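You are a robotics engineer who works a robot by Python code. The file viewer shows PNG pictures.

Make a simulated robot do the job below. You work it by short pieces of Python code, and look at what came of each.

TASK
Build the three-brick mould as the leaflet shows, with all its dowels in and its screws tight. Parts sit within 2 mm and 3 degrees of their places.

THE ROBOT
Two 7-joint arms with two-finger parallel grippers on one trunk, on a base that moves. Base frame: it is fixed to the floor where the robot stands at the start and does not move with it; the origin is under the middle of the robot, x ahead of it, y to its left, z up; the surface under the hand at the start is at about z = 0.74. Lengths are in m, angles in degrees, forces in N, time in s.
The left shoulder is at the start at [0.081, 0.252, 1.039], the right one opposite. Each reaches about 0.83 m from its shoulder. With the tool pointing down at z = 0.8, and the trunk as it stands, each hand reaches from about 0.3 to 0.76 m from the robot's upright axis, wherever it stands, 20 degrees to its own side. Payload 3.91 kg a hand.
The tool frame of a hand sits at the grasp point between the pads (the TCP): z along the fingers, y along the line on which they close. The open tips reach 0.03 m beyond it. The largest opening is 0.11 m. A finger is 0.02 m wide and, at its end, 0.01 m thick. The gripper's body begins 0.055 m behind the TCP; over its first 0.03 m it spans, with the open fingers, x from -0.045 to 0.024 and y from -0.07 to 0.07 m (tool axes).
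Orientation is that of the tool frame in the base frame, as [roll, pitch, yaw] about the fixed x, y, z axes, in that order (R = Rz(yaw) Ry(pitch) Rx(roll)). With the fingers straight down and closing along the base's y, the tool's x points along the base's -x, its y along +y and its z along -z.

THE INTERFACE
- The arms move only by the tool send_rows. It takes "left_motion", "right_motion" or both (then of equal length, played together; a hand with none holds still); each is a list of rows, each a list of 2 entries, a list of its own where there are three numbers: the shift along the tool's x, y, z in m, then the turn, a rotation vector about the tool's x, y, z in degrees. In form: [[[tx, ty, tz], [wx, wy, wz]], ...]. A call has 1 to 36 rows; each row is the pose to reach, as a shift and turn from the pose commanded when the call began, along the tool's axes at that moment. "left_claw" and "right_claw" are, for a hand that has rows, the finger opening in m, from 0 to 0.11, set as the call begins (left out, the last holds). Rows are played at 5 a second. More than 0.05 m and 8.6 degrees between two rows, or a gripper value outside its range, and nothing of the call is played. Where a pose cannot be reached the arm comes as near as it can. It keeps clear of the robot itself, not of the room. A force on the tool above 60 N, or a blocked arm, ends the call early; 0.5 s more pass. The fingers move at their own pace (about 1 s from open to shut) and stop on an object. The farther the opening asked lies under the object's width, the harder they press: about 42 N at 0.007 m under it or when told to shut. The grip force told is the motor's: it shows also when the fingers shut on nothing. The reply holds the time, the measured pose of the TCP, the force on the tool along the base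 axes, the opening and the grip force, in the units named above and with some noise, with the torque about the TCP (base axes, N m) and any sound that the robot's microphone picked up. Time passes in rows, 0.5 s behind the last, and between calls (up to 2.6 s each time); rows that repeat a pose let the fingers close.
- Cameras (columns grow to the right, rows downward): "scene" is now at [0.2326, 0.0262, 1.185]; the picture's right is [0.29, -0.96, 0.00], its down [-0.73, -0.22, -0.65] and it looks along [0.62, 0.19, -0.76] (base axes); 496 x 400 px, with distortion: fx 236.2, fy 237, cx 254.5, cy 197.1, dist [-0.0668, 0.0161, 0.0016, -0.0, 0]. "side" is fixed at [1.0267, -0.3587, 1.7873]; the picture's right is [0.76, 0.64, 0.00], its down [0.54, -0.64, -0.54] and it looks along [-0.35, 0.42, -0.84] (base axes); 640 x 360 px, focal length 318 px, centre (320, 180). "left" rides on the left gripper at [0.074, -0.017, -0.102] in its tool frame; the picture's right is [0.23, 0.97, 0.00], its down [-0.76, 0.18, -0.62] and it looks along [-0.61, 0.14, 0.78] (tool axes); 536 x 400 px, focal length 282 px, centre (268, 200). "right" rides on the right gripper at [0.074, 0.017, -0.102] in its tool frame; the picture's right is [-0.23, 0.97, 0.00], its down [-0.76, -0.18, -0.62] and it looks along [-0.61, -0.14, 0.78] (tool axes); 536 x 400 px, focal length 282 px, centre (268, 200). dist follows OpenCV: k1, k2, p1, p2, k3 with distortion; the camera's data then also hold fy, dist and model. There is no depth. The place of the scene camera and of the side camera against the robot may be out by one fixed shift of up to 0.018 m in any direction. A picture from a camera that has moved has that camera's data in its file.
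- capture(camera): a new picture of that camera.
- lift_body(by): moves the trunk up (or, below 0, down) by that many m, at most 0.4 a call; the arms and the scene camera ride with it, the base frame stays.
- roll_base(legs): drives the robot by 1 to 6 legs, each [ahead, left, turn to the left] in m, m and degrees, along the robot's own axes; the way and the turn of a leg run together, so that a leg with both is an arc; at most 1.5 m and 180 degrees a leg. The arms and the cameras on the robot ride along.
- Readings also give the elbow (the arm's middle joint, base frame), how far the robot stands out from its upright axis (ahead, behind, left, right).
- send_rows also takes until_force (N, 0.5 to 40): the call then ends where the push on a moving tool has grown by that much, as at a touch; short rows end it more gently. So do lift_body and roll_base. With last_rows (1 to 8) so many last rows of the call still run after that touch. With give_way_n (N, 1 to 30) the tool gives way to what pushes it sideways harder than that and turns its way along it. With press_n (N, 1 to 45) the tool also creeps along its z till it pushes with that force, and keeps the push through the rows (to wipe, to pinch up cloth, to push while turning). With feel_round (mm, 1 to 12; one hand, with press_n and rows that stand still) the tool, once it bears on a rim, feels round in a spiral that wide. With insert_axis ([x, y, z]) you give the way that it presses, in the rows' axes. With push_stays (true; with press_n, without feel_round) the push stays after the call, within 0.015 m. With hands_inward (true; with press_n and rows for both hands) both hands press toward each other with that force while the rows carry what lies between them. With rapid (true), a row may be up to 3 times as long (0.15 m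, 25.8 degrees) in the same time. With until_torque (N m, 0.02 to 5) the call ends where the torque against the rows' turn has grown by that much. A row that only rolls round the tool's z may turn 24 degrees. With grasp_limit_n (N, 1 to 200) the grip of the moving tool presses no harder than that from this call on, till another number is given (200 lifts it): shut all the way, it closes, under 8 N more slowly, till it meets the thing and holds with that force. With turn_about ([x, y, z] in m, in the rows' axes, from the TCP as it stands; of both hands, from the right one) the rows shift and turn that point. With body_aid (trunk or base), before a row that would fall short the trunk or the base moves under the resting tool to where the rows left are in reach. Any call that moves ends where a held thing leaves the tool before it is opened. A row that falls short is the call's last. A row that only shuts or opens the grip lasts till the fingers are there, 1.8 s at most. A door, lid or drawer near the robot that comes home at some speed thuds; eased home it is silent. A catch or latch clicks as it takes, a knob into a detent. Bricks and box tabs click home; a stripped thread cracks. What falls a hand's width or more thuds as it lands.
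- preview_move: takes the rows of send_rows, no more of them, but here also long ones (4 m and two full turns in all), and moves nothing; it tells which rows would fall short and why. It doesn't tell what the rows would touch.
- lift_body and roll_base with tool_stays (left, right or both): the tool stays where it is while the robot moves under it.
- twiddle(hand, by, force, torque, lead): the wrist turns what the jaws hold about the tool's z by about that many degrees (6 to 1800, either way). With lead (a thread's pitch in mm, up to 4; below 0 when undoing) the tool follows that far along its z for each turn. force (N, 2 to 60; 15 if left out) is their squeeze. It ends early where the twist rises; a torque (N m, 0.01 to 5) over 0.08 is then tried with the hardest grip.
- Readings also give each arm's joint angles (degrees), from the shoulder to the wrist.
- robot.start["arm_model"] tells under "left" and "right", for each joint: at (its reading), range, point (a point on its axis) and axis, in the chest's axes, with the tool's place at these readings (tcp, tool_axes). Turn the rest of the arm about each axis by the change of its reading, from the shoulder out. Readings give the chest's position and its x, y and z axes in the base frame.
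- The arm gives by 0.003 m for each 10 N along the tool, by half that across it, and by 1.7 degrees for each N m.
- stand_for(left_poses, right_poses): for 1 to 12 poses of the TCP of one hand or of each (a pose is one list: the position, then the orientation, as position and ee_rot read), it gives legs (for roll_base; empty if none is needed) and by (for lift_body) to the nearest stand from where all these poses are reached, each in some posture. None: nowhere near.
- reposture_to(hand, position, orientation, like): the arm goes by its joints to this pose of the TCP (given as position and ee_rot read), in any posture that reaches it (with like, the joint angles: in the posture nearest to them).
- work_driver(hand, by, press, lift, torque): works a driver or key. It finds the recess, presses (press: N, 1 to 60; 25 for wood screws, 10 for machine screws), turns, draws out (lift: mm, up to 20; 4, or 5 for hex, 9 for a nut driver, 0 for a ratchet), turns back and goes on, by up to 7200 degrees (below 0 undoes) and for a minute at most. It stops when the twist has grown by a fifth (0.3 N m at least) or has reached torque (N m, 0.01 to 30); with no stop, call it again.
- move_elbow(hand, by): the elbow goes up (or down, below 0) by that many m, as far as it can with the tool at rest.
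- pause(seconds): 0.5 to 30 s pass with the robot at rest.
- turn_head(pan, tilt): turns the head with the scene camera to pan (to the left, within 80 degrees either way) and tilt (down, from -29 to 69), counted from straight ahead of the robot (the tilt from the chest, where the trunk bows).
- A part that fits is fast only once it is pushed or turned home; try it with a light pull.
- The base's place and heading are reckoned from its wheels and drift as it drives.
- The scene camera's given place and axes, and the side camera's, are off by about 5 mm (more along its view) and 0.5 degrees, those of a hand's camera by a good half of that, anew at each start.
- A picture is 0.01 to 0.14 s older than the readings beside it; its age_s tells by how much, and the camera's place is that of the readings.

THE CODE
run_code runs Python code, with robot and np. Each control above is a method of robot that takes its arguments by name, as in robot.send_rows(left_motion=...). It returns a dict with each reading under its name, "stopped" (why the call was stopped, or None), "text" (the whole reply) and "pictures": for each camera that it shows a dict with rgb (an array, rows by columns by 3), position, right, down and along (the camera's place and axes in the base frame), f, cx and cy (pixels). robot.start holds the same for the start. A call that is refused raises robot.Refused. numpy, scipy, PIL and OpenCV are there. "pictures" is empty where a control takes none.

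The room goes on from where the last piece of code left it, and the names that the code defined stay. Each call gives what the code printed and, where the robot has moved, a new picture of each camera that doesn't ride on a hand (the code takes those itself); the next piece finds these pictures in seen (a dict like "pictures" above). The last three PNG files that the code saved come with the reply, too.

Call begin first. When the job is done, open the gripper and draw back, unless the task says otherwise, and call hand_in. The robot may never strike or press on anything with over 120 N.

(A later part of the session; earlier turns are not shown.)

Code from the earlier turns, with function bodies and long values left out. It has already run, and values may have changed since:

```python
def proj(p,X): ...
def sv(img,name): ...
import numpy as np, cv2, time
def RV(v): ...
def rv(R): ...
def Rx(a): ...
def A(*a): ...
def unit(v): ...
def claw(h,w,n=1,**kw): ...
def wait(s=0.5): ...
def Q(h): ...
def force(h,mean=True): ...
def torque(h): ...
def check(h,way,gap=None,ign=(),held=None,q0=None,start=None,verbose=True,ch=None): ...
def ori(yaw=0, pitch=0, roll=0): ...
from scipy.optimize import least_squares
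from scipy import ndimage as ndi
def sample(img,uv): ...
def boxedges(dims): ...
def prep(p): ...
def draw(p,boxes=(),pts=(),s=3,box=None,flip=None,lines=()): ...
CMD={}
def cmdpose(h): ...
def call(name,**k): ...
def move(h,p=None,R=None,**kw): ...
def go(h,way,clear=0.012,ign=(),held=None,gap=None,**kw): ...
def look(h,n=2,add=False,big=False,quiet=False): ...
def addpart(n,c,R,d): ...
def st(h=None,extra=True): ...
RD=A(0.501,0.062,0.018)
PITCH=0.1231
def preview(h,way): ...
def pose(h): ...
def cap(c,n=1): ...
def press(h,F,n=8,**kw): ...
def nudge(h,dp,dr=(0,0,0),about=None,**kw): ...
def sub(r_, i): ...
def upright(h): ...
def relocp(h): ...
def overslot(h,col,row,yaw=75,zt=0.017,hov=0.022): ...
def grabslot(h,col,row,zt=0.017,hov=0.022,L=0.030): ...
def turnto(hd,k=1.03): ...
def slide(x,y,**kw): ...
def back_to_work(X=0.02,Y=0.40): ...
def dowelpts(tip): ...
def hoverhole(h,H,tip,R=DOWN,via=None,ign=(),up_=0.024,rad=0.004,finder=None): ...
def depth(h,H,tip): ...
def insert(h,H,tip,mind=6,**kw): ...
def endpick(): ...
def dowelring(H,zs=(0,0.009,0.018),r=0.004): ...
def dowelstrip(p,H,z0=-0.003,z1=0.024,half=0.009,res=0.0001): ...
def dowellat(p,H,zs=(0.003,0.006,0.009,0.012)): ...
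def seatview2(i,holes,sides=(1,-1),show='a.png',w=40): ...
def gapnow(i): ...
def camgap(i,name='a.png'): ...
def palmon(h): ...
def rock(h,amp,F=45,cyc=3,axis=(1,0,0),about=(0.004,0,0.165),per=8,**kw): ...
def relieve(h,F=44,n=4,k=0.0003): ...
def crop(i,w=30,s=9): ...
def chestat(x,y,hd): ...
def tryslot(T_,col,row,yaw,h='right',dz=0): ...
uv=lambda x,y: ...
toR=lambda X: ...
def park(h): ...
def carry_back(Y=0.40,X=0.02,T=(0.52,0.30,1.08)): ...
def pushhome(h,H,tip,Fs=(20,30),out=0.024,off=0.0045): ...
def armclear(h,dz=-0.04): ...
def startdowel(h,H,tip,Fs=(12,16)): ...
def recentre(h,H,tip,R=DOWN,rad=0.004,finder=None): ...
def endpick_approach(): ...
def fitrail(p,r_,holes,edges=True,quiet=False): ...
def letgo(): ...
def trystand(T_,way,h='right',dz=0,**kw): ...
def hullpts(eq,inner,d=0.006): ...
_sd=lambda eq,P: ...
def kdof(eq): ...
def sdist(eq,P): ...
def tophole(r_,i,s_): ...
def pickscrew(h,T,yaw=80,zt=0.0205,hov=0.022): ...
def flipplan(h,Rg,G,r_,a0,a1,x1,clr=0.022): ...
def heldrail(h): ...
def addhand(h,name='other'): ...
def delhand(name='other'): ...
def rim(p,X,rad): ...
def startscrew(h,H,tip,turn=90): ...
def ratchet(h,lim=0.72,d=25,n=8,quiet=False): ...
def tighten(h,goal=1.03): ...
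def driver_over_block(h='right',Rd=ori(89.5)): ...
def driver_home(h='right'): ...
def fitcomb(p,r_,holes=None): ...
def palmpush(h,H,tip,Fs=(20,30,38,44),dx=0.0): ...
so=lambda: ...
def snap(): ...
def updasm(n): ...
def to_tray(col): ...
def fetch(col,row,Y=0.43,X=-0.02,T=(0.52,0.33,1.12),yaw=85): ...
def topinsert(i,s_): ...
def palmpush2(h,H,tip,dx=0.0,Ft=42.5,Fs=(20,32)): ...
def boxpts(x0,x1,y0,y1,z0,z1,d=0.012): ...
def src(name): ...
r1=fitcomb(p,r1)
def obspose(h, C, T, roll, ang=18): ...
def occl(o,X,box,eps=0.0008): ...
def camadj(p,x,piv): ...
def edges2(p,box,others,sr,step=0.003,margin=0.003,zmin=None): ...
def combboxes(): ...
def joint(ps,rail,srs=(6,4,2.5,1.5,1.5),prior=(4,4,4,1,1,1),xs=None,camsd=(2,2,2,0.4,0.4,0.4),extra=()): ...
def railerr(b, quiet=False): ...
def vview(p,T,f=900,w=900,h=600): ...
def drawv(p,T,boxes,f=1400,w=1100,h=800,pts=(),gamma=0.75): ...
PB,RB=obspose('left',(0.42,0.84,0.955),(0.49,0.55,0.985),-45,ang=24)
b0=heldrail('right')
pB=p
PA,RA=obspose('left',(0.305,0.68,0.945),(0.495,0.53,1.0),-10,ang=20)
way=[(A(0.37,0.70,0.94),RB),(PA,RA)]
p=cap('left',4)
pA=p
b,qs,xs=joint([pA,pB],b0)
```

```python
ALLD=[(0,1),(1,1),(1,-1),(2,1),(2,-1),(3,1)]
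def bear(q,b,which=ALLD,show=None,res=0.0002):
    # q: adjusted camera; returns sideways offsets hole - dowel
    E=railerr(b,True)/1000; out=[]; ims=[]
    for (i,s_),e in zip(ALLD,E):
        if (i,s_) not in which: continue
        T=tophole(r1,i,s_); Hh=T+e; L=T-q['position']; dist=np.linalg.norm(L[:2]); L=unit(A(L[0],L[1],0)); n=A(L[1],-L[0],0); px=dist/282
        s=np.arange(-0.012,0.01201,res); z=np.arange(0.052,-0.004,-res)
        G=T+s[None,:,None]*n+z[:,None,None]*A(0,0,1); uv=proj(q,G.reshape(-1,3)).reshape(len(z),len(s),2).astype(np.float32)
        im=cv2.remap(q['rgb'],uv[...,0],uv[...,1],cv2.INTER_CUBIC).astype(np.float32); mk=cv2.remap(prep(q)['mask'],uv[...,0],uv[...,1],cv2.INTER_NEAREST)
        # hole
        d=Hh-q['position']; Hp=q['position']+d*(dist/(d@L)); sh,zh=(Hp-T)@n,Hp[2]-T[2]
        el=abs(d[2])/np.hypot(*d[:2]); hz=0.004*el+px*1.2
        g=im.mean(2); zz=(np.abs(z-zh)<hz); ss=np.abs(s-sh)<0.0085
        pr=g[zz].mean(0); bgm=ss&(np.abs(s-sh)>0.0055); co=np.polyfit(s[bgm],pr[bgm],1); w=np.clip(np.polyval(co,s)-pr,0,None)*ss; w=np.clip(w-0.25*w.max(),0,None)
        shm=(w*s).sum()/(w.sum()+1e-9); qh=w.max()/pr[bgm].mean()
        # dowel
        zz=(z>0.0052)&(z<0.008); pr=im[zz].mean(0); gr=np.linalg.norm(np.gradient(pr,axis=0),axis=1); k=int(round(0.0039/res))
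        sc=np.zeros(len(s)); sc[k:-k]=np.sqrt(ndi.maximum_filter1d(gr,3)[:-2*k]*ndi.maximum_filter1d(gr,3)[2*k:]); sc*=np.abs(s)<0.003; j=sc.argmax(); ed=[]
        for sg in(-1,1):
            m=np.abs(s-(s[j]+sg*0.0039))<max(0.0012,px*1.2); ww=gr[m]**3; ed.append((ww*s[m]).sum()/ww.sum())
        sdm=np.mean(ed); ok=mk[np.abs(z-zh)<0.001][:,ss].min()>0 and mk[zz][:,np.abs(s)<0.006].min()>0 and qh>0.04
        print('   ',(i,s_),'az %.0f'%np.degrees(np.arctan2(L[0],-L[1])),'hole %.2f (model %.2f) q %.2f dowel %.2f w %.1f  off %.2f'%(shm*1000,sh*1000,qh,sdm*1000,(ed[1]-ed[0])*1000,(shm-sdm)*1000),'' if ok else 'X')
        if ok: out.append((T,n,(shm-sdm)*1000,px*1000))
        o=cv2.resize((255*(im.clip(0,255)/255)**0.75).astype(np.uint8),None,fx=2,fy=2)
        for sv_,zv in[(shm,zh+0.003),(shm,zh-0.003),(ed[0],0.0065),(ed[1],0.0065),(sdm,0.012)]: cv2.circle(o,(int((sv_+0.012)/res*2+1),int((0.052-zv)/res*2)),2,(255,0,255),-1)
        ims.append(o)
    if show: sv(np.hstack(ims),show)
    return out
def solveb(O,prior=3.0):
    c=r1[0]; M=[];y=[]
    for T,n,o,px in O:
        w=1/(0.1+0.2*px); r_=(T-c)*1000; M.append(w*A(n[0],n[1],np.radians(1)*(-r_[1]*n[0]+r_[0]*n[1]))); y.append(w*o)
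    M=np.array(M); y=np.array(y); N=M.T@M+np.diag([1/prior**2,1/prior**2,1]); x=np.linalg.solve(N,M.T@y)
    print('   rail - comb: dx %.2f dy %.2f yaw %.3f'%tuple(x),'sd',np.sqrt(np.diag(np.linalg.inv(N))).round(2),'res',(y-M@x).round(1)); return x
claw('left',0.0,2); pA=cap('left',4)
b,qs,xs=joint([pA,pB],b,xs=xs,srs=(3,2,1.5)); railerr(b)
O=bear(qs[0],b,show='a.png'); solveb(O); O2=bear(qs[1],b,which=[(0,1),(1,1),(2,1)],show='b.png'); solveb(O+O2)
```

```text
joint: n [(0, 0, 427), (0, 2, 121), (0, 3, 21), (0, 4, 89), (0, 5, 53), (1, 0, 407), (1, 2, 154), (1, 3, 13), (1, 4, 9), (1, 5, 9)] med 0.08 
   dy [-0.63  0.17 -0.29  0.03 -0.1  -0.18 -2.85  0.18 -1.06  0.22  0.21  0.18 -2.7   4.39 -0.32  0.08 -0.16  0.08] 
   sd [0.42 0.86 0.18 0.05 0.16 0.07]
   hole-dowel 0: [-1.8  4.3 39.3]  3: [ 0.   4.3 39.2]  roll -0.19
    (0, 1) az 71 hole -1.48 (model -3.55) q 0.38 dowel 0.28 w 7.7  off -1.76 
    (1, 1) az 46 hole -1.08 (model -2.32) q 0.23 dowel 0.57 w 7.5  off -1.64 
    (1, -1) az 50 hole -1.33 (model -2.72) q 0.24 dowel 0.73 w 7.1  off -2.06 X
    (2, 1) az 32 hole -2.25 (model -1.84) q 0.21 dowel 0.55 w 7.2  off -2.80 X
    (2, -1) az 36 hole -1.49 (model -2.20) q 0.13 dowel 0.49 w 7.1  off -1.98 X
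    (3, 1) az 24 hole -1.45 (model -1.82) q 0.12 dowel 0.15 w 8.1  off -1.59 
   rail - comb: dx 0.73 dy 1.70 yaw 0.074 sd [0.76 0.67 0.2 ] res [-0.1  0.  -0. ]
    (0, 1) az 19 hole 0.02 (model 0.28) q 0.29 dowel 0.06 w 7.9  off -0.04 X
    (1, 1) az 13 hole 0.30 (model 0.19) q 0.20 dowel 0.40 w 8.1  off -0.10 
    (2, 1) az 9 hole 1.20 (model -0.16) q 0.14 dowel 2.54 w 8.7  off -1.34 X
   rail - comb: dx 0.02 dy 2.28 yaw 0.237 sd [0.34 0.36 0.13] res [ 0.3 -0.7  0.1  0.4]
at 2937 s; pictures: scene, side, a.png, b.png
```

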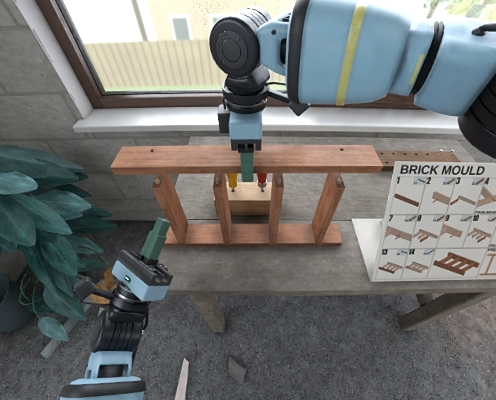

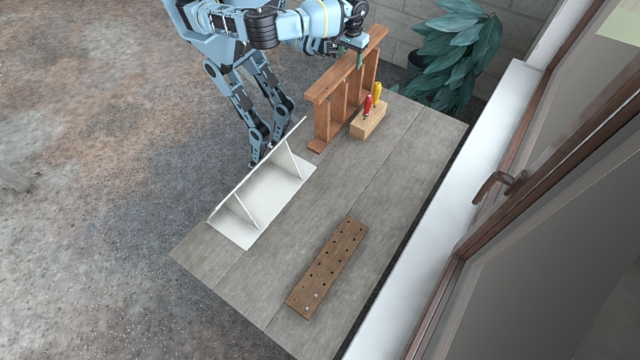

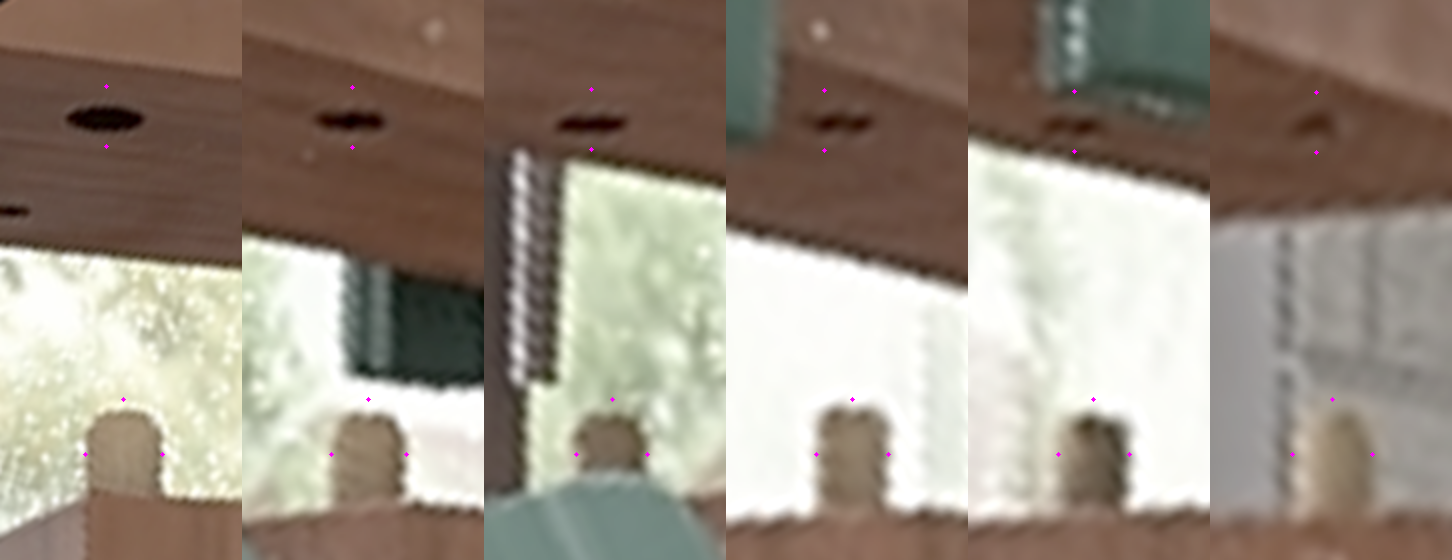

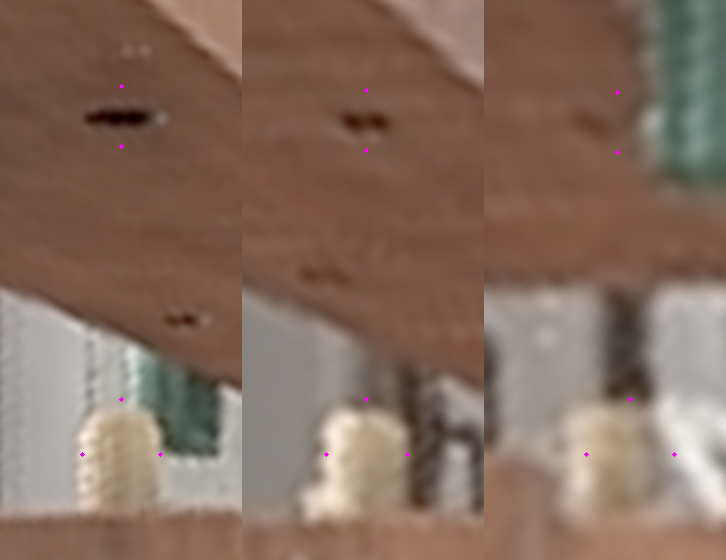

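```python
PA,RA=obspose('left',(0.305,0.68,0.925),(0.495,0.53,0.99),-10,ang=16)
print(check('left',[(PA,RA)])); print(preview('left',[(PA,RA)])); go('left',[(PA,RA)],hold=1)
tp=pose('right'); bw=(b[0]+A(0.0009,-0.0022,0),b[1],RD); relR=(tp[1].T@(bw[0]-tp[0]),tp[1].T@bw[1]); print(relR[0],rv(relR[1]))
r=nudge('right',A(0,-0.002,-0.0235),(0,0,-0.2),step=0.004,until_force=2.5,hold=2); st('right',False)
def measure(xs0=None,show='a.png',which=ALLD,srs=(6,3,2,1.5)):
    p=cap('left',5); b0=heldrail('right')
    b,qs,xs=joint([p],b0,xs=xs0,srs=srs,prior=(1.5,1,2,0.5,0.5,0.3)); railerr(b)
    O=bear(qs[0],b,which=which,show=show); return b,qs[0],xs,O
b,qA,xsA,O=measure(xs[:6]); x=solveb(O)
```

```text
check left ikfail 0 q [  3.  -6.   2. 111. 133. -41.  66.] [('table/arm', 0.046), ('piece/fing', 0.052), ('table/body', 0.061), ('held/fing', 0.064)]
(np.float64(0.04563229140065578), 0, array([  2.94  ,  -5.6413,   1.731 , 110.8311, 132.5436, -40.8497,  66.1614]))
every row is in reach
[-0.002   0.0002  0.0066] [-0.1883  0.084  -0.4066]
right p [0.5106 0.4243 1.009 ] z [-0.  0. -1.] y [-1.     0.004  0.   ] F [-0.4  0.1 -3.8] T [0.01 0.   0.  ] gap 0.0619 gf 42.0
  joint: n [(0, 0, 392), (0, 2, 145), (0, 3, 54), (0, 4, 108), (0, 5, 75)] med 0.09 
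   dy [ 0.78 -0.17 -0.1   0.06 -0.03 -0.02 -2.92 -0.16  0.01  0.04  0.03  0.3 ] 
   sd [0.66 1.25 0.25 0.08 0.21 0.15]
   hole-dowel 0: [-1.  -0.2 15.6]  3: [ 0.7 -0.2 15.8]  roll -0.15
    (0, 1) az 71 hole 0.80 (model 0.50) q 0.39 dowel 0.31 w 8.2  off 0.50 
    (1, 1) az 46 hole 1.03 (model 0.44) q 0.25 dowel 0.58 w 8.1  off 0.45 
    (1, -1) az 50 hole 0.33 (model 0.31) q 0.22 dowel 0.19 w 7.9  off 0.14 
    (2, 1) az 32 hole -1.82 (model 0.00) q 0.43 dowel 0.54 w 8.1  off -2.36 X
    (2, -1) az 36 hole -1.87 (model -0.07) q 0.19 dowel 0.30 w 6.9  off -2.17 X
    (3, 1) az 24 hole 0.96 (model -0.53) q 0.14 dowel -0.35 w 9.0  off 1.31 
   rail - comb: dx 0.05 dy -0.87 yaw -0.303 sd [0.73 0.66 0.2 ] res [ 0.4  0.5 -1.1  0.3]
at 2939 s; pictures: scene, side, a.png
```

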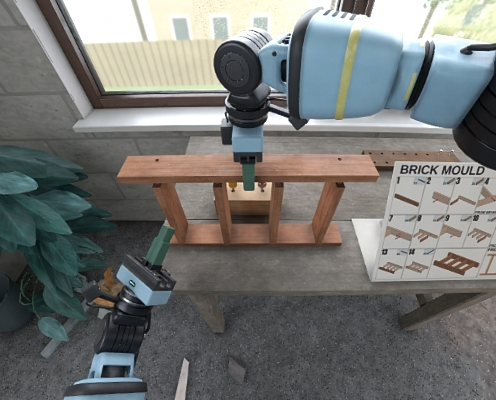

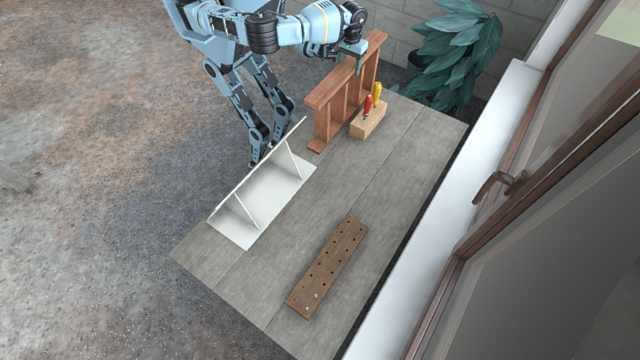

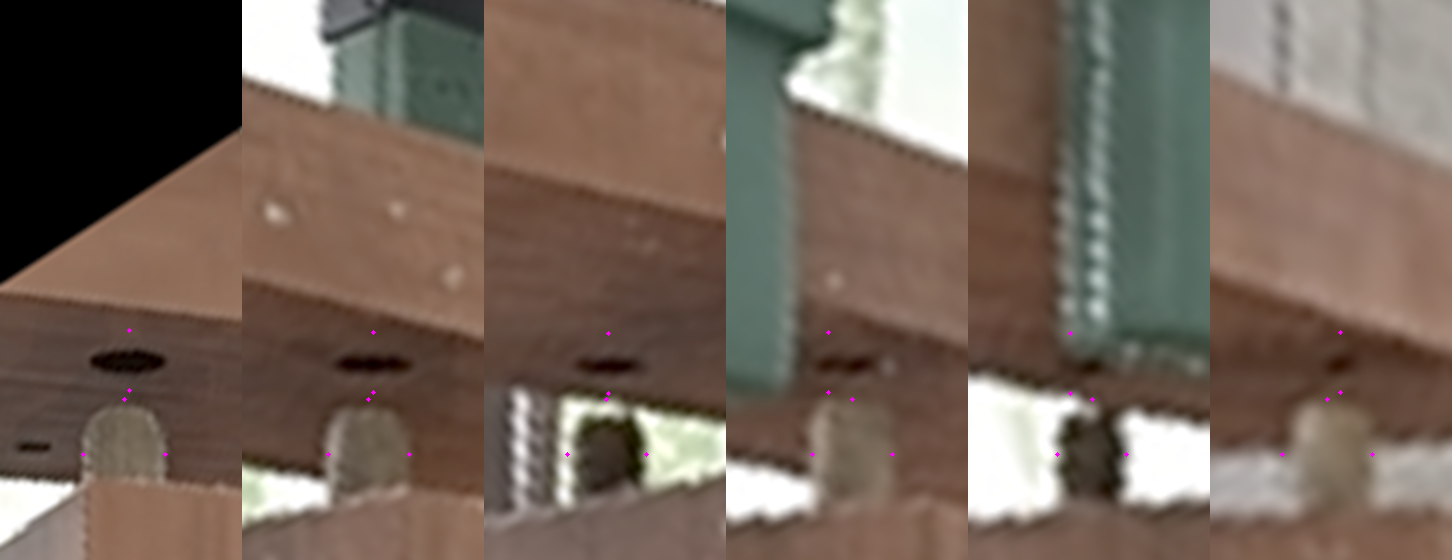

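```python
OA=O
PB2,RB2=obspose('left',(0.40,0.80,0.915),(0.495,0.55,0.99),-20,ang=17)
way=[(A(0.37,0.66,0.93),RA),(PB2,RB2)]; print(check('left',way)); print(preview('left',way)); go('left',way,hold=2)
b,qB,xsB,OB=measure(None,show='a.png',which=[(0,1),(1,1),(2,1),(3,1)]); x=solveb(OA+OB); x=solveb(OA[:3]+OB[:2])
sv(drawv(qB,A(0.495,0.55,0.985),[b]+combboxes(),f=1600,w=1200,h=700),'b.png')
```

```text
check left ikfail 0 q [ 17.  21.   1.  94. 146. -60.  96.] [('table/arm', 0.031), ('piece/fing', 0.032), ('r1/body', 0.053), ('table/body', 0.063)]
(np.float64(0.030767515450297933), 0, array([ 17.1336,  21.2004,   1.0513,  93.6729, 145.9264, -60.4841,  95.5128]))
every row is in reach
  joint: n [(0, 0, 292), (0, 2, 128), (0, 3, 27), (0, 4, 11), (0, 5, 11)] med 0.06 
   dy [-0.06 -0.01 -0.99 -0.12 -0.21  0.33 -4.26  3.74 -2.01 -0.05 -0.17  0.51] 
   sd [0.56 1.2  0.38 0.13 0.25 0.17]
   hole-dowel 0: [-3.1 -0.2 14.7]  3: [ 0.8 -0.1 15.4]  roll 0.02
    (0, 1) az 28 hole 1.81 (model 2.86) q 0.43 dowel 0.31 w 8.1  off 1.50 
    (1, 1) az 18 hole 0.89 (model 1.79) q 0.24 dowel 0.31 w 8.3  off 0.58 
    (2, 1) az 13 hole -1.62 (model 0.55) q 0.23 dowel 0.26 w 8.0  off -1.88 X
    (3, 1) az 10 hole -2.69 (model -0.73) q 0.30 dowel 0.80 w 8.1  off -3.49 
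   rail - comb: dx -0.20 dy -0.03 yaw 0.388 sd [0.25 0.3  0.07] res [-0.4 -0.3 -0.6  5.   0.6 -0.1 -4.9]
   rail - comb: dx -0.14 dy 0.21 yaw 0.492 sd [0.41 0.3  0.15] res [-0.   0.1 -0.1  0.1 -0.1]
at 2942 s; pictures: scene, side, a.png, b.png
```

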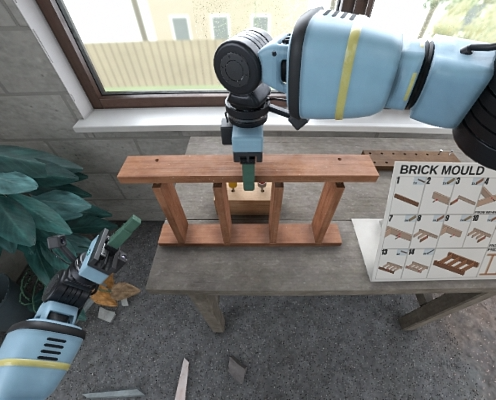

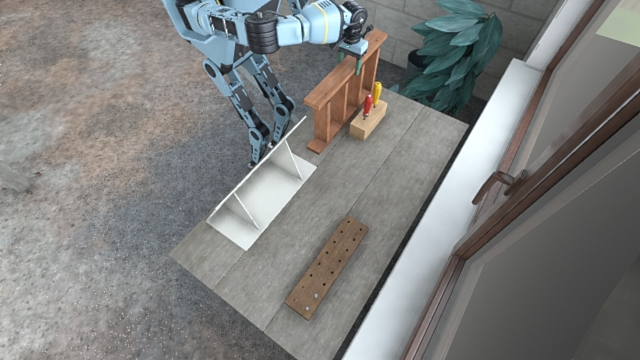

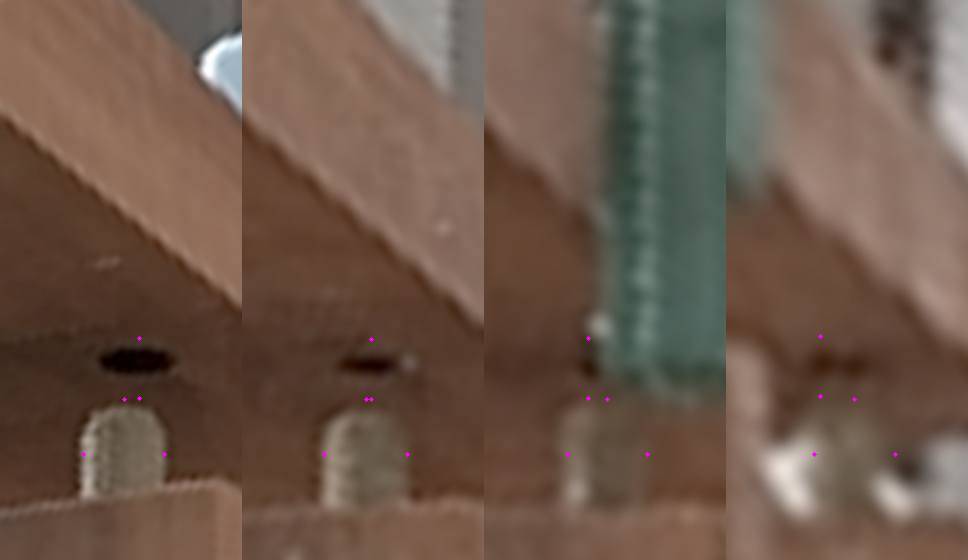

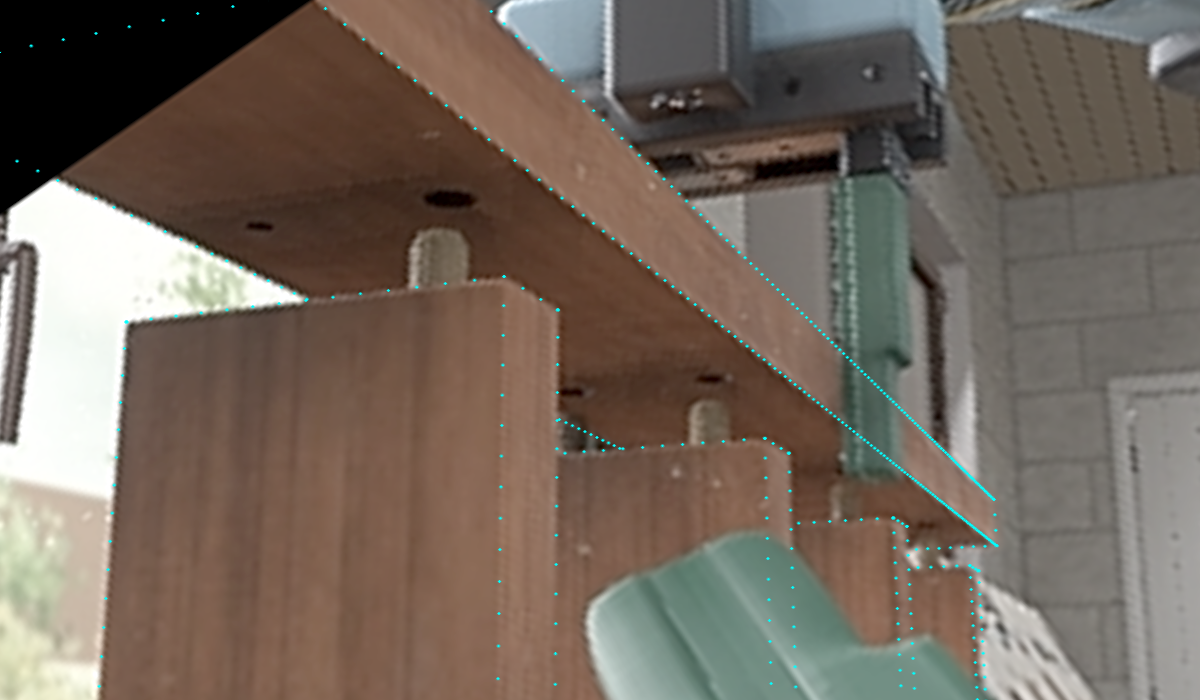

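```python
r=nudge('right',A(0.0003,0,-0.0015),(0,0,-0.35),step=0.004,hold=2); st('right',False)
b,qB,xsB,OB=measure(xsB,show='a.png',which=[(0,1),(1,1),(2,1),(3,1)],srs=(4,2,1.5))
sv(drawv(qB,A(0.495,0.40,0.985),[],f=3600,w=1400,h=500,gamma=0.6),'b.png')
```

```text
right p [0.51   0.4235 1.0075] z [-0.003  0.    -1.   ] y [-1.     0.011  0.003] F [ 0.2  0.2 -3.3] T [0. 0. 0.] gap 0.0619 gf 42.3
  joint: n [(0, 0, 289), (0, 2, 128), (0, 3, 29), (0, 4, 13), (0, 5, 11)] med 0.07 
   dy [ 0.57  0.01 -1.39 -0.01 -0.37  0.16 -4.1   3.85 -2.01 -0.07 -0.17  0.5 ] 
   sd [0.61 1.2  0.42 0.13 0.25 0.17]
   hole-dowel 0: [-1.1 -0.7 12.6]  3: [-0.9 -0.7 13.2]  roll -0.02
    (0, 1) az 28 hole 0.66 (model 1.33) q 0.30 dowel 0.34 w 8.0  off 0.32 
    (1, 1) az 18 hole 0.91 (model 1.21) q 0.25 dowel 0.38 w 8.0  off 0.53 
    (2, 1) az 13 hole -2.61 (model 1.10) q 0.14 dowel -0.02 w 7.8  off -2.60 X
    (3, 1) az 10 hole -1.11 (model 0.99) q 0.12 dowel -2.62 w 6.9  off 1.51
at 2942 s; pictures: scene, side, a.png, b.png
```

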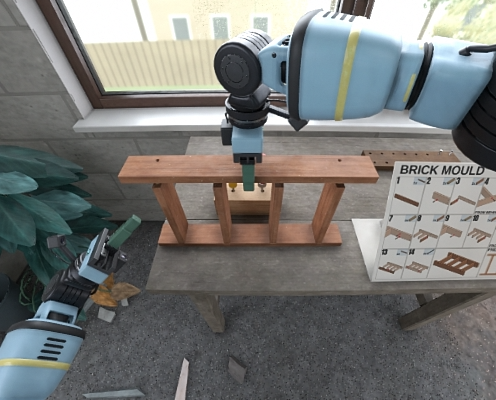

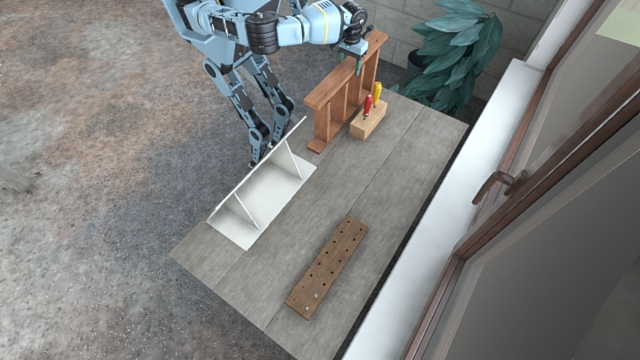

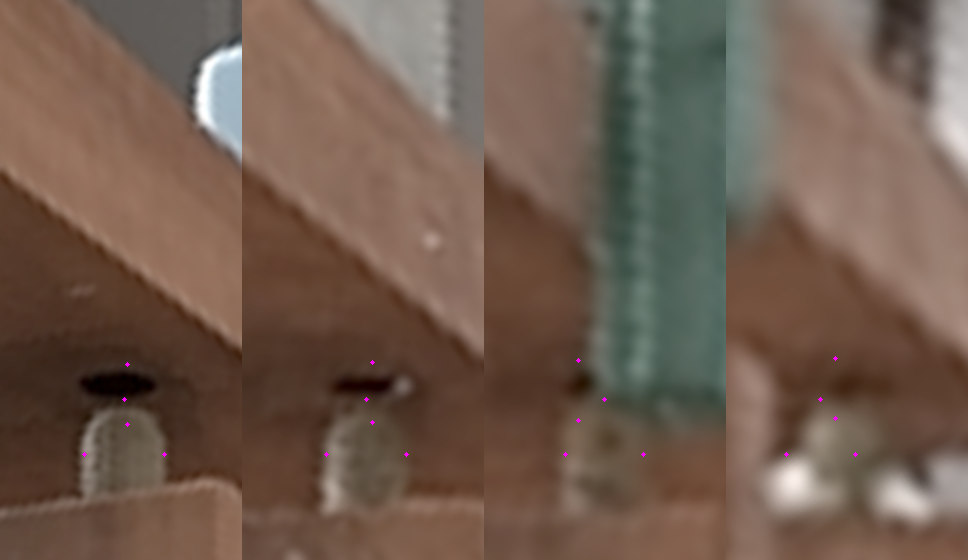

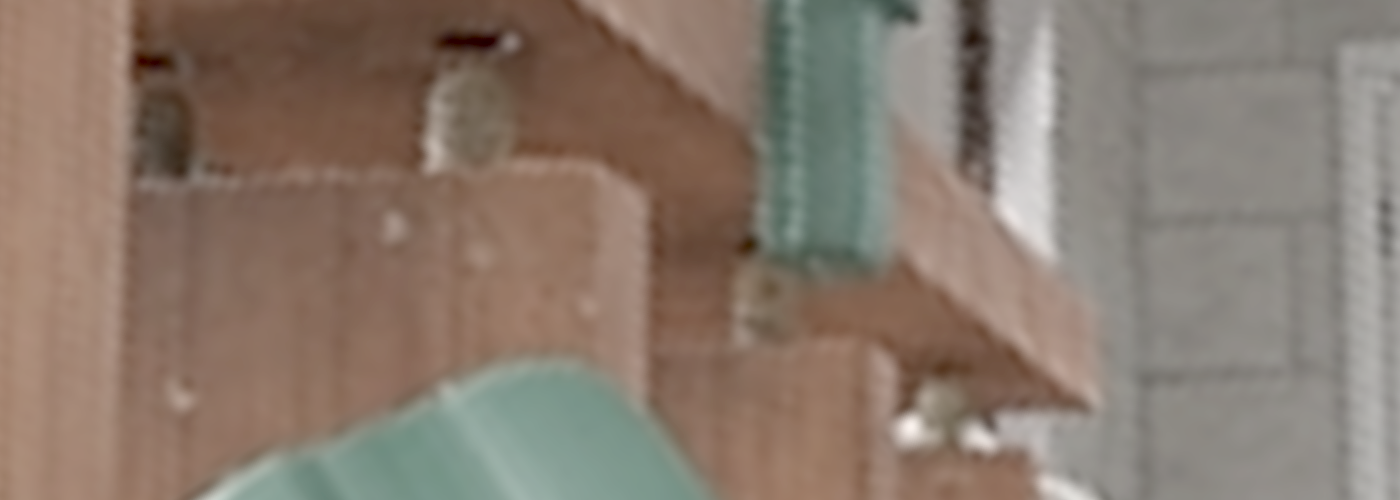

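```python
z0=pose('right')[0][2]; ZF=z0-0.0129   # TCP height with the rail flush
gapz=lambda:round((pose('right')[0][2]-ZF)*1000,1)
r=nudge('right',A(0,0,-0.010),step=0.0008,until_force=5); wait(1); print('gap',gapz()); st('right',False)
p=cap('left',4); q=camadj(prep(p),xsB,None)
sv(drawv(q,A(0.495,0.55,0.985),[],f=1800,w=1200,h=600,gamma=0.65),'a.png')
```

```text
stopped: stopped in row 12 (right hand): the force on the tool changed by as much as was asked
gap 7.4
right p [0.5102 0.4239 1.002 ] z [-0.  0. -1.] y [-1.     0.009  0.   ] F [-0.5 -0.1 -2.9] T [ 0.01 -0.02  0.02] gap 0.0619 gf 42.0
at 2946 s; pictures: scene, side, a.png
```

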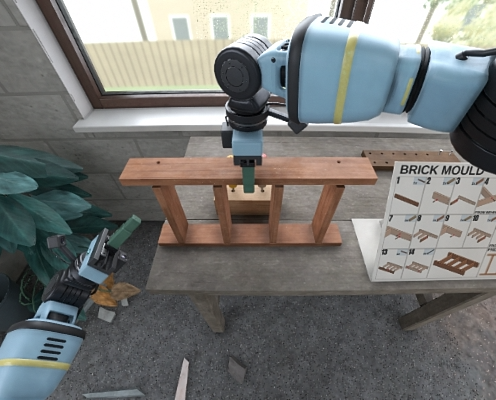

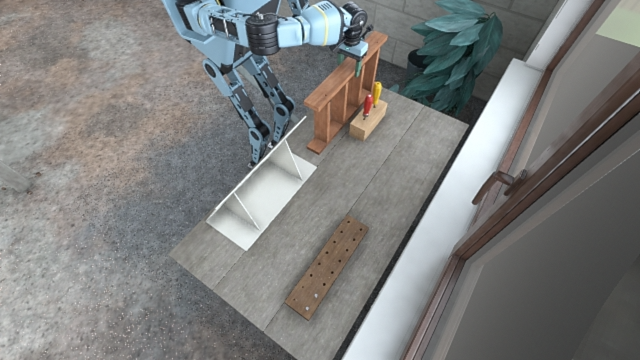

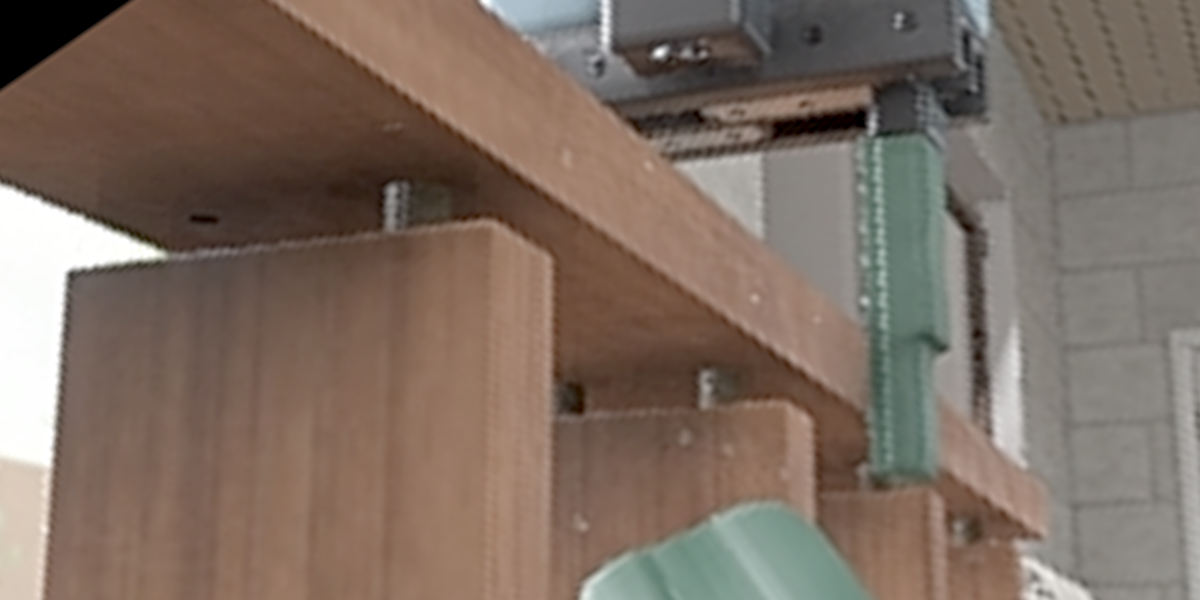

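```python
for F in(10,18):
    press('right',F,8); print(F,'gap',gapz()); st('right',False)
def gaps(xs0,srs=(4,2.5,1.5,1.5),b0=None,show='a.png'):
    p=cap('left',5)
    b,qs,xs=joint([p],b0 or heldrail('right'),xs=xs0,srs=srs,prior=(0.5,0.5,3,0.5,0.5,0.1)); railerr(b)
    sv(drawv(qs[0],A(0.495,0.55,0.985),[b]+combboxes(),f=1800,w=1200,h=600,gamma=0.65),show); return b,xs
b,xsB=gaps(xsB)
```

```text
10 gap 7.3
right p [0.5102 0.424  1.0019] z [ 0.002 -0.    -1.   ] y [-1.     0.009 -0.002] F [-0.8 -1.   5.8] T [-0.05  0.07  0.05] gap 0.0619 gf 42.1
18 gap 6.9
right p [0.5102 0.424  1.0015] z [ 0.002 -0.    -1.   ] y [-1.     0.009 -0.002] F [-0.9 -1.6 13. ] T [-0.08  0.09  0.03] gap 0.0619 gf 42.4
  joint: n [(0, 0, 276), (0, 2, 128), (0, 3, 29), (0, 4, 6), (0, 5, 10)] med 0.06 
   dy [ 0.06  2.31 -1.98  0.08 -0.36  0.15 -4.55  3.34 -2.3   0.   -0.    0.45] 
   sd [0.47 1.23 0.43 0.14 0.23 0.16]
   hole-dowel 0: [-1.7  2.   6.2]  3: [-0.8  2.   6.2]  roll 0.27
at 2950 s; pictures: scene, side, a.png
```

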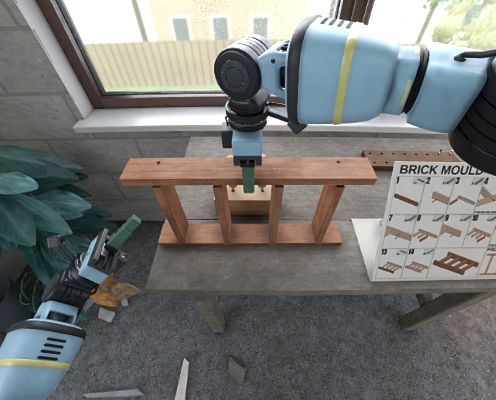

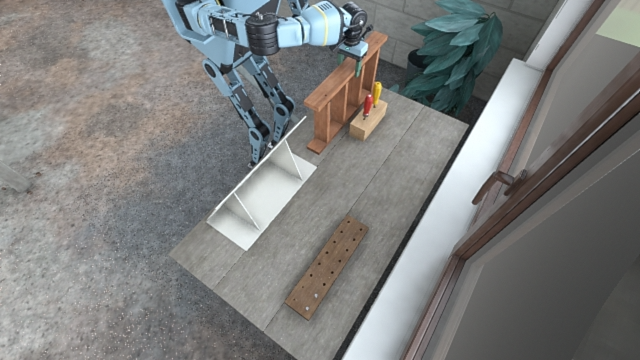

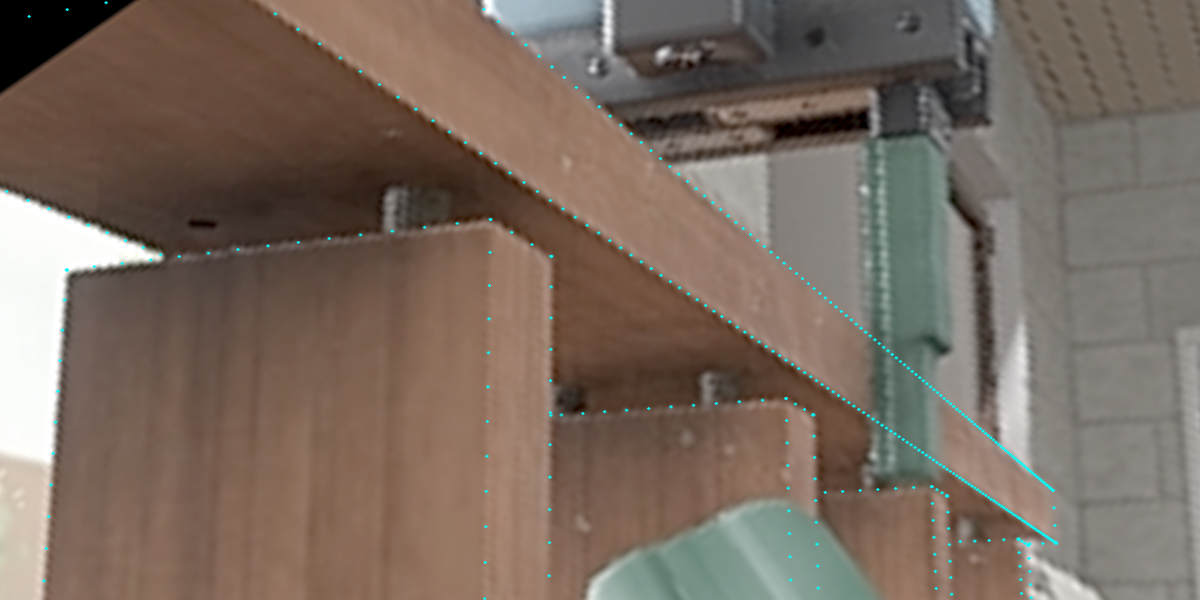

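```python
press('right',5,6); CMD['right']=None
delhand(); addhand('right'); addpart('held',A(r1[0][0],r1[0][1],0.9776+0.009+0.0065),r1[1],RD)
T0=tophole(r1,0,0); T3=tophole(r1,3,0); ZTOP=0.9956
way=[(A(0.40,0.76,0.97),RB2),(A(0.43,0.78,1.08),Rx(-45)@ori(70)),(A(0.49,0.66,1.10),ori(90)),(A(T0[0],T0[1],1.06),ori(90))]
print(check('left',way,gap=0.085)); print(preview('left',way))
go('left',way,claw=0.085,gap=0.085,hold=1); st('left')
p=look('left',3); rr=(A(r1[0][0],r1[0][1],0.9776+0.009+0.0065),r1[1],RD)
print(check('left',[(A(T0[0],T0[1],ZTOP-0.0555),ori(90))],gap=0.085,ign=('held',)))
sv(draw(p,boxes=[rr],s=2),'a.png')
```

```text
check left ikfail 0 q [ 105.   32.  -65.   90.   83. -111.  146.] [('held/fing', 0.028), ('piece/fing', 0.041), ('otherbody/cam', 0.044), ('r1/body', 0.066)]
(np.float64(0.027900000000000036), 0, array([ 105.3708,   31.6895,  -65.2204,   90.2437,   83.051 , -110.5876,  146.0705]))
every row is in reach
left p [0.5113 0.6104 1.0604] z [-0.002  0.003 -1.   ] y [-1.     0.     0.002] F [ 0.6 -0.3 -0.6] T [-0.04 -0.02 -0.02] gap 0.0847 gf 0.0
    q [115.6, 34.4, -80.8, 89.9, 92.2, -100.7, 146.1] elbow [0.319 0.845 1.191]
  loc left n 11 inl 11 med 0.06 d [ 1.55 -2.11  0.96 -0.   -0.    0.19]
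  check left ikfail 0 q [105.  35. -86.  91.  84. -89. 146.] [('piece/body', 0.006), ('piece/fing', 0.011), ('piece/arm', 0.03), ('p1/cam', 0.036)]
(np.float64(0.00649999999999995), 0, array([104.9805,  35.0115, -86.0924,  91.1026,  83.515 , -89.4689, 146.1106]))
at 2958 s; pictures: scene, side, a.png
```

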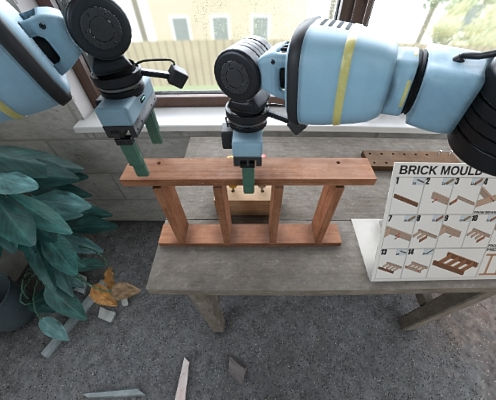

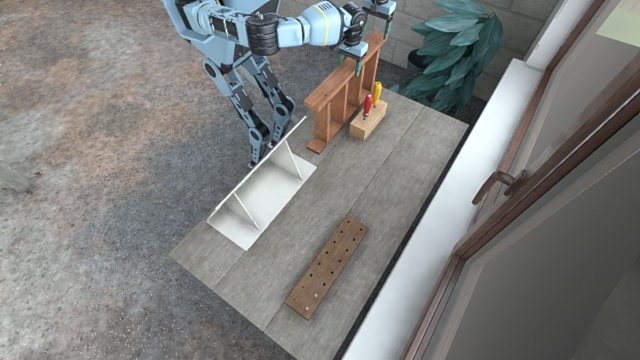

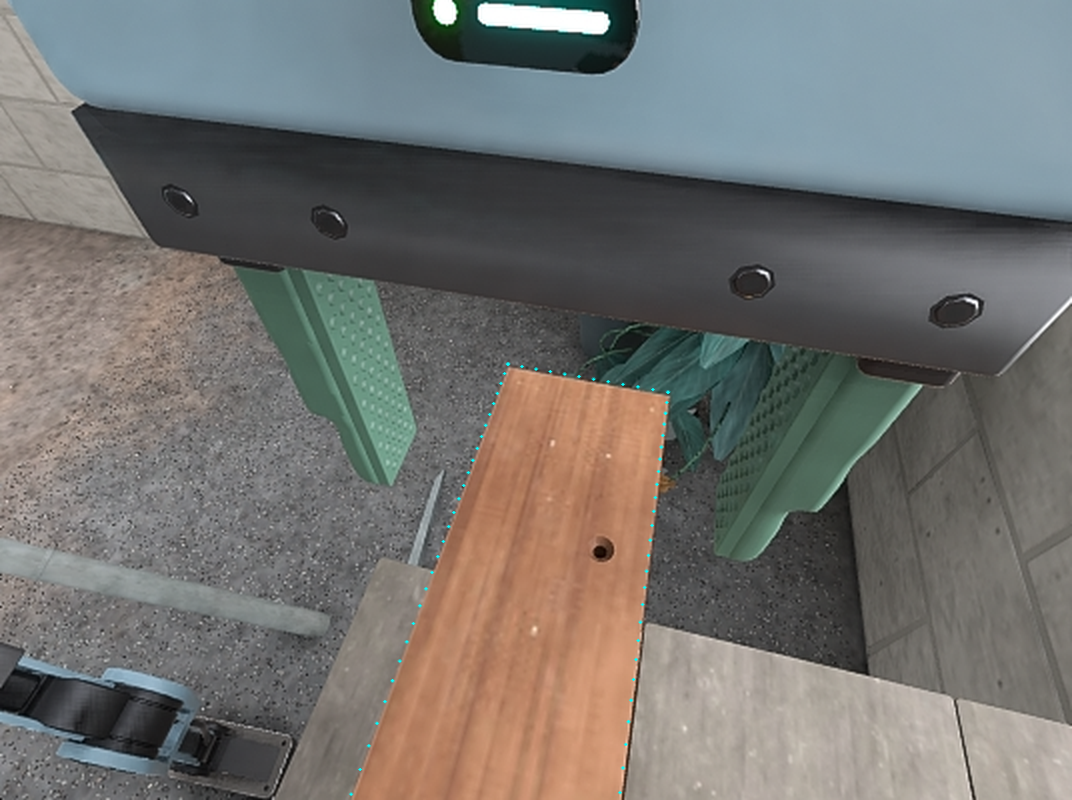

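```python
gp=lambda h:round((pose(h)[0][2]+0.0555-ZTOP)*1000,1)
def palmdown(h,X,Y,R):
    r=move(h,A(X,Y,ZTOP-0.0555+0.016),R,step=0.008,until_force=4)
    if r['stopped']: st(h); raise RuntimeError('touched early')
    r=move(h,A(X,Y,ZTOP-0.0555-0.004),R,step=0.001,until_force=3); wait(0.5); print(h,'palm gap',gp(h),force(h).round(1),torque(h).round(2))
    if not r['stopped'] : raise RuntimeError('no touch')
palmdown('left',T0[0]-0.001,T0[1]+0.002,ori(90))
claw('right',0.085,2); CMD['right']=None
delhand(); addhand('left'); pc,Rc=cmdpose('right')
way=[(A(pc[0],pc[1],1.045),ori(90)),(A(T3[0],T3[1]-0.003,1.045),ori(90))]
print(check('right',way+[(A(T3[0],T3[1]-0.003,ZTOP-0.0555),ori(90))],gap=0.085,ign=('held','p3')))
go('right',way,gap=0.085,clear=0.005,hold=1); st('right')
p=look('right',3); sv(draw(p,boxes=[rr],s=2),'a.png'); print(gp('left'),force('left'))
```

```text
stopped: stopped in row 13 (left hand): the force on the tool changed by as much as was asked
left palm gap 7.1 [-0.1  0.3  0.1] [-0.01  0.02  0.01]
  check right ikfail 0 q [ 117.   36. -103.   92.   93.  -79.  -35.] [('leaflet/cam', 0.013), ('p2/fing', 0.026), ('p1/fing', 0.043), ('othercam/body', 0.045)]
(np.float64(0.01258410843202662), 0, array([ 116.8521,   35.768 , -102.7068,   91.5273,   92.8149,  -79.4333,  -35.0739]))
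right p [0.5108 0.2376 1.0458] z [-0.002 -0.    -1.   ] y [-1.    -0.001  0.002] F [-0.3  0.1 -0.3] T [-0.02  0.    0.01] gap 0.0849 gf 0.1
    q [125.4, 36.0, -97.4, 90.9, 100.1, -89.9, -36.1] elbow [0.306 0.009 1.231]
  loc right n 100 inl 94 med 0.10 d [-1.01  0.16  0.08 -0.1  -0.14  0.05]
7.0 [ 0.4123  0.0032 -0.5   ]
at 2970 s; pictures: scene, side, a.png
```

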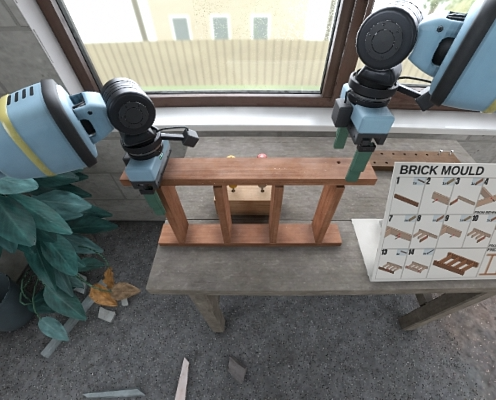

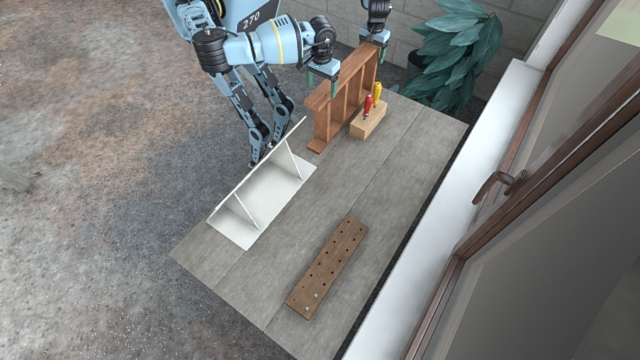

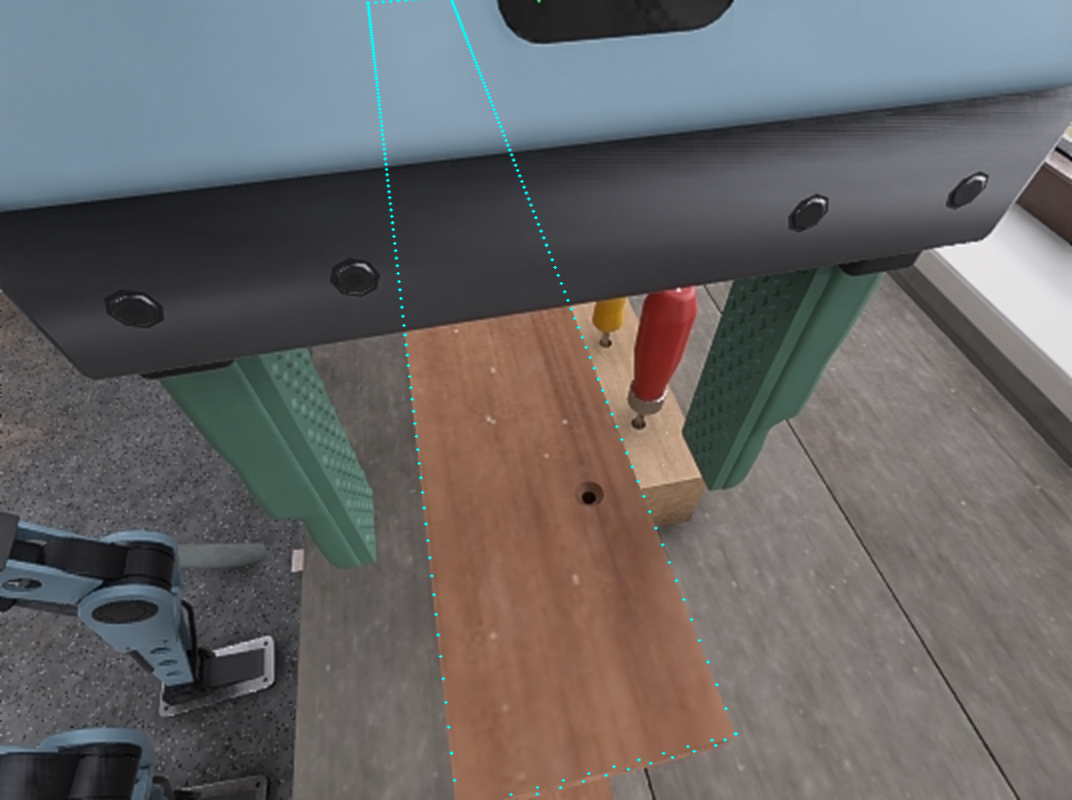

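```python
X3,Y3=T3[0]+0.001,T3[1]
way=[(A(X3,Y3+0.01,1.065),ori(90)),(A(X3,Y3+0.01,1.065),ori(0)),(A(X3,Y3,1.065),ori(-90))]
print(check('right',way+[(A(X3,Y3,ZTOP-0.0555),ori(-90))],gap=0.085,ign=('held','p3')))
go('right',way,gap=0.085,hold=1); st('right')
palmdown('right',X3,Y3,ori(-90))
def press2(F,n=8):
    rows=[[[0,0,0],[0,0,0]]]*n
    r=call('send_rows',left_motion=rows,right_motion=rows,press_n=F); CMD['left']=CMD['right']=None
    print(F,'gaps L',gp('left'),'R',gp('right'),'FL',force('left').round(1),'FR',force('right').round(1),'TL',torque('left').round(2),'TR',torque('right').round(2),r['stopped'] or '')
    return r
for F in(12,22,32):
    r=press2(F)
    if r['stopped']: break
```

```text
check right ikfail 0 q [ 125.   33. -115.   91.  100.  -72.  144.] [('p2/cam', 0.037), ('p2/fing', 0.051), ('leaflet/fing', 0.063), ('leaflet/body', 0.069)]
(np.float64(0.0365000000000002), 0, array([ 125.1202,   32.8938, -115.0673,   91.1327,  100.3178,  -71.6661,  144.096 ]))
right p [0.5109 0.2413 1.0647] z [-0.002 -0.002 -1.   ] y [ 1.     0.001 -0.002] F [-0.5  0.1 -0.4] T [-0.02 -0.01  0.03] gap 0.0849 gf 0.1
    q [135.0, 33.4, -109.4, 89.6, 108.6, -83.9, 141.7] elbow [0.299 0.023 1.279]
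  stopped: stopped in row 9 (right hand): the force on the tool changed by as much as was asked
right palm gap 8.1 [0.  0.2 0.2] [ 0.01 -0.02 -0.01]
12 gaps L 6.4 R 8.2 FL [ 0.2  1.2 10.7] FR [ 0.4 -1.3 10.7] TL [-0.    0.08 -0.01] TR [-0.08  0.14  0.03] 
22 gaps L 5.2 R 5.7 FL [ 0.2  2.5 20.6] FR [ 0.  -2.2 19.7] TL [ 0.04  0.28 -0.01] TR [-0.1   0.3   0.05] 
32 gaps L 3.5 R 3.6 FL [ 0.9  3.  30. ] FR [ 0.1 -3.7 29.8] TL [ 0.11  0.41 -0.08] TR [-0.15  0.47  0.  ]
at 2990 s; pictures: scene, side
```

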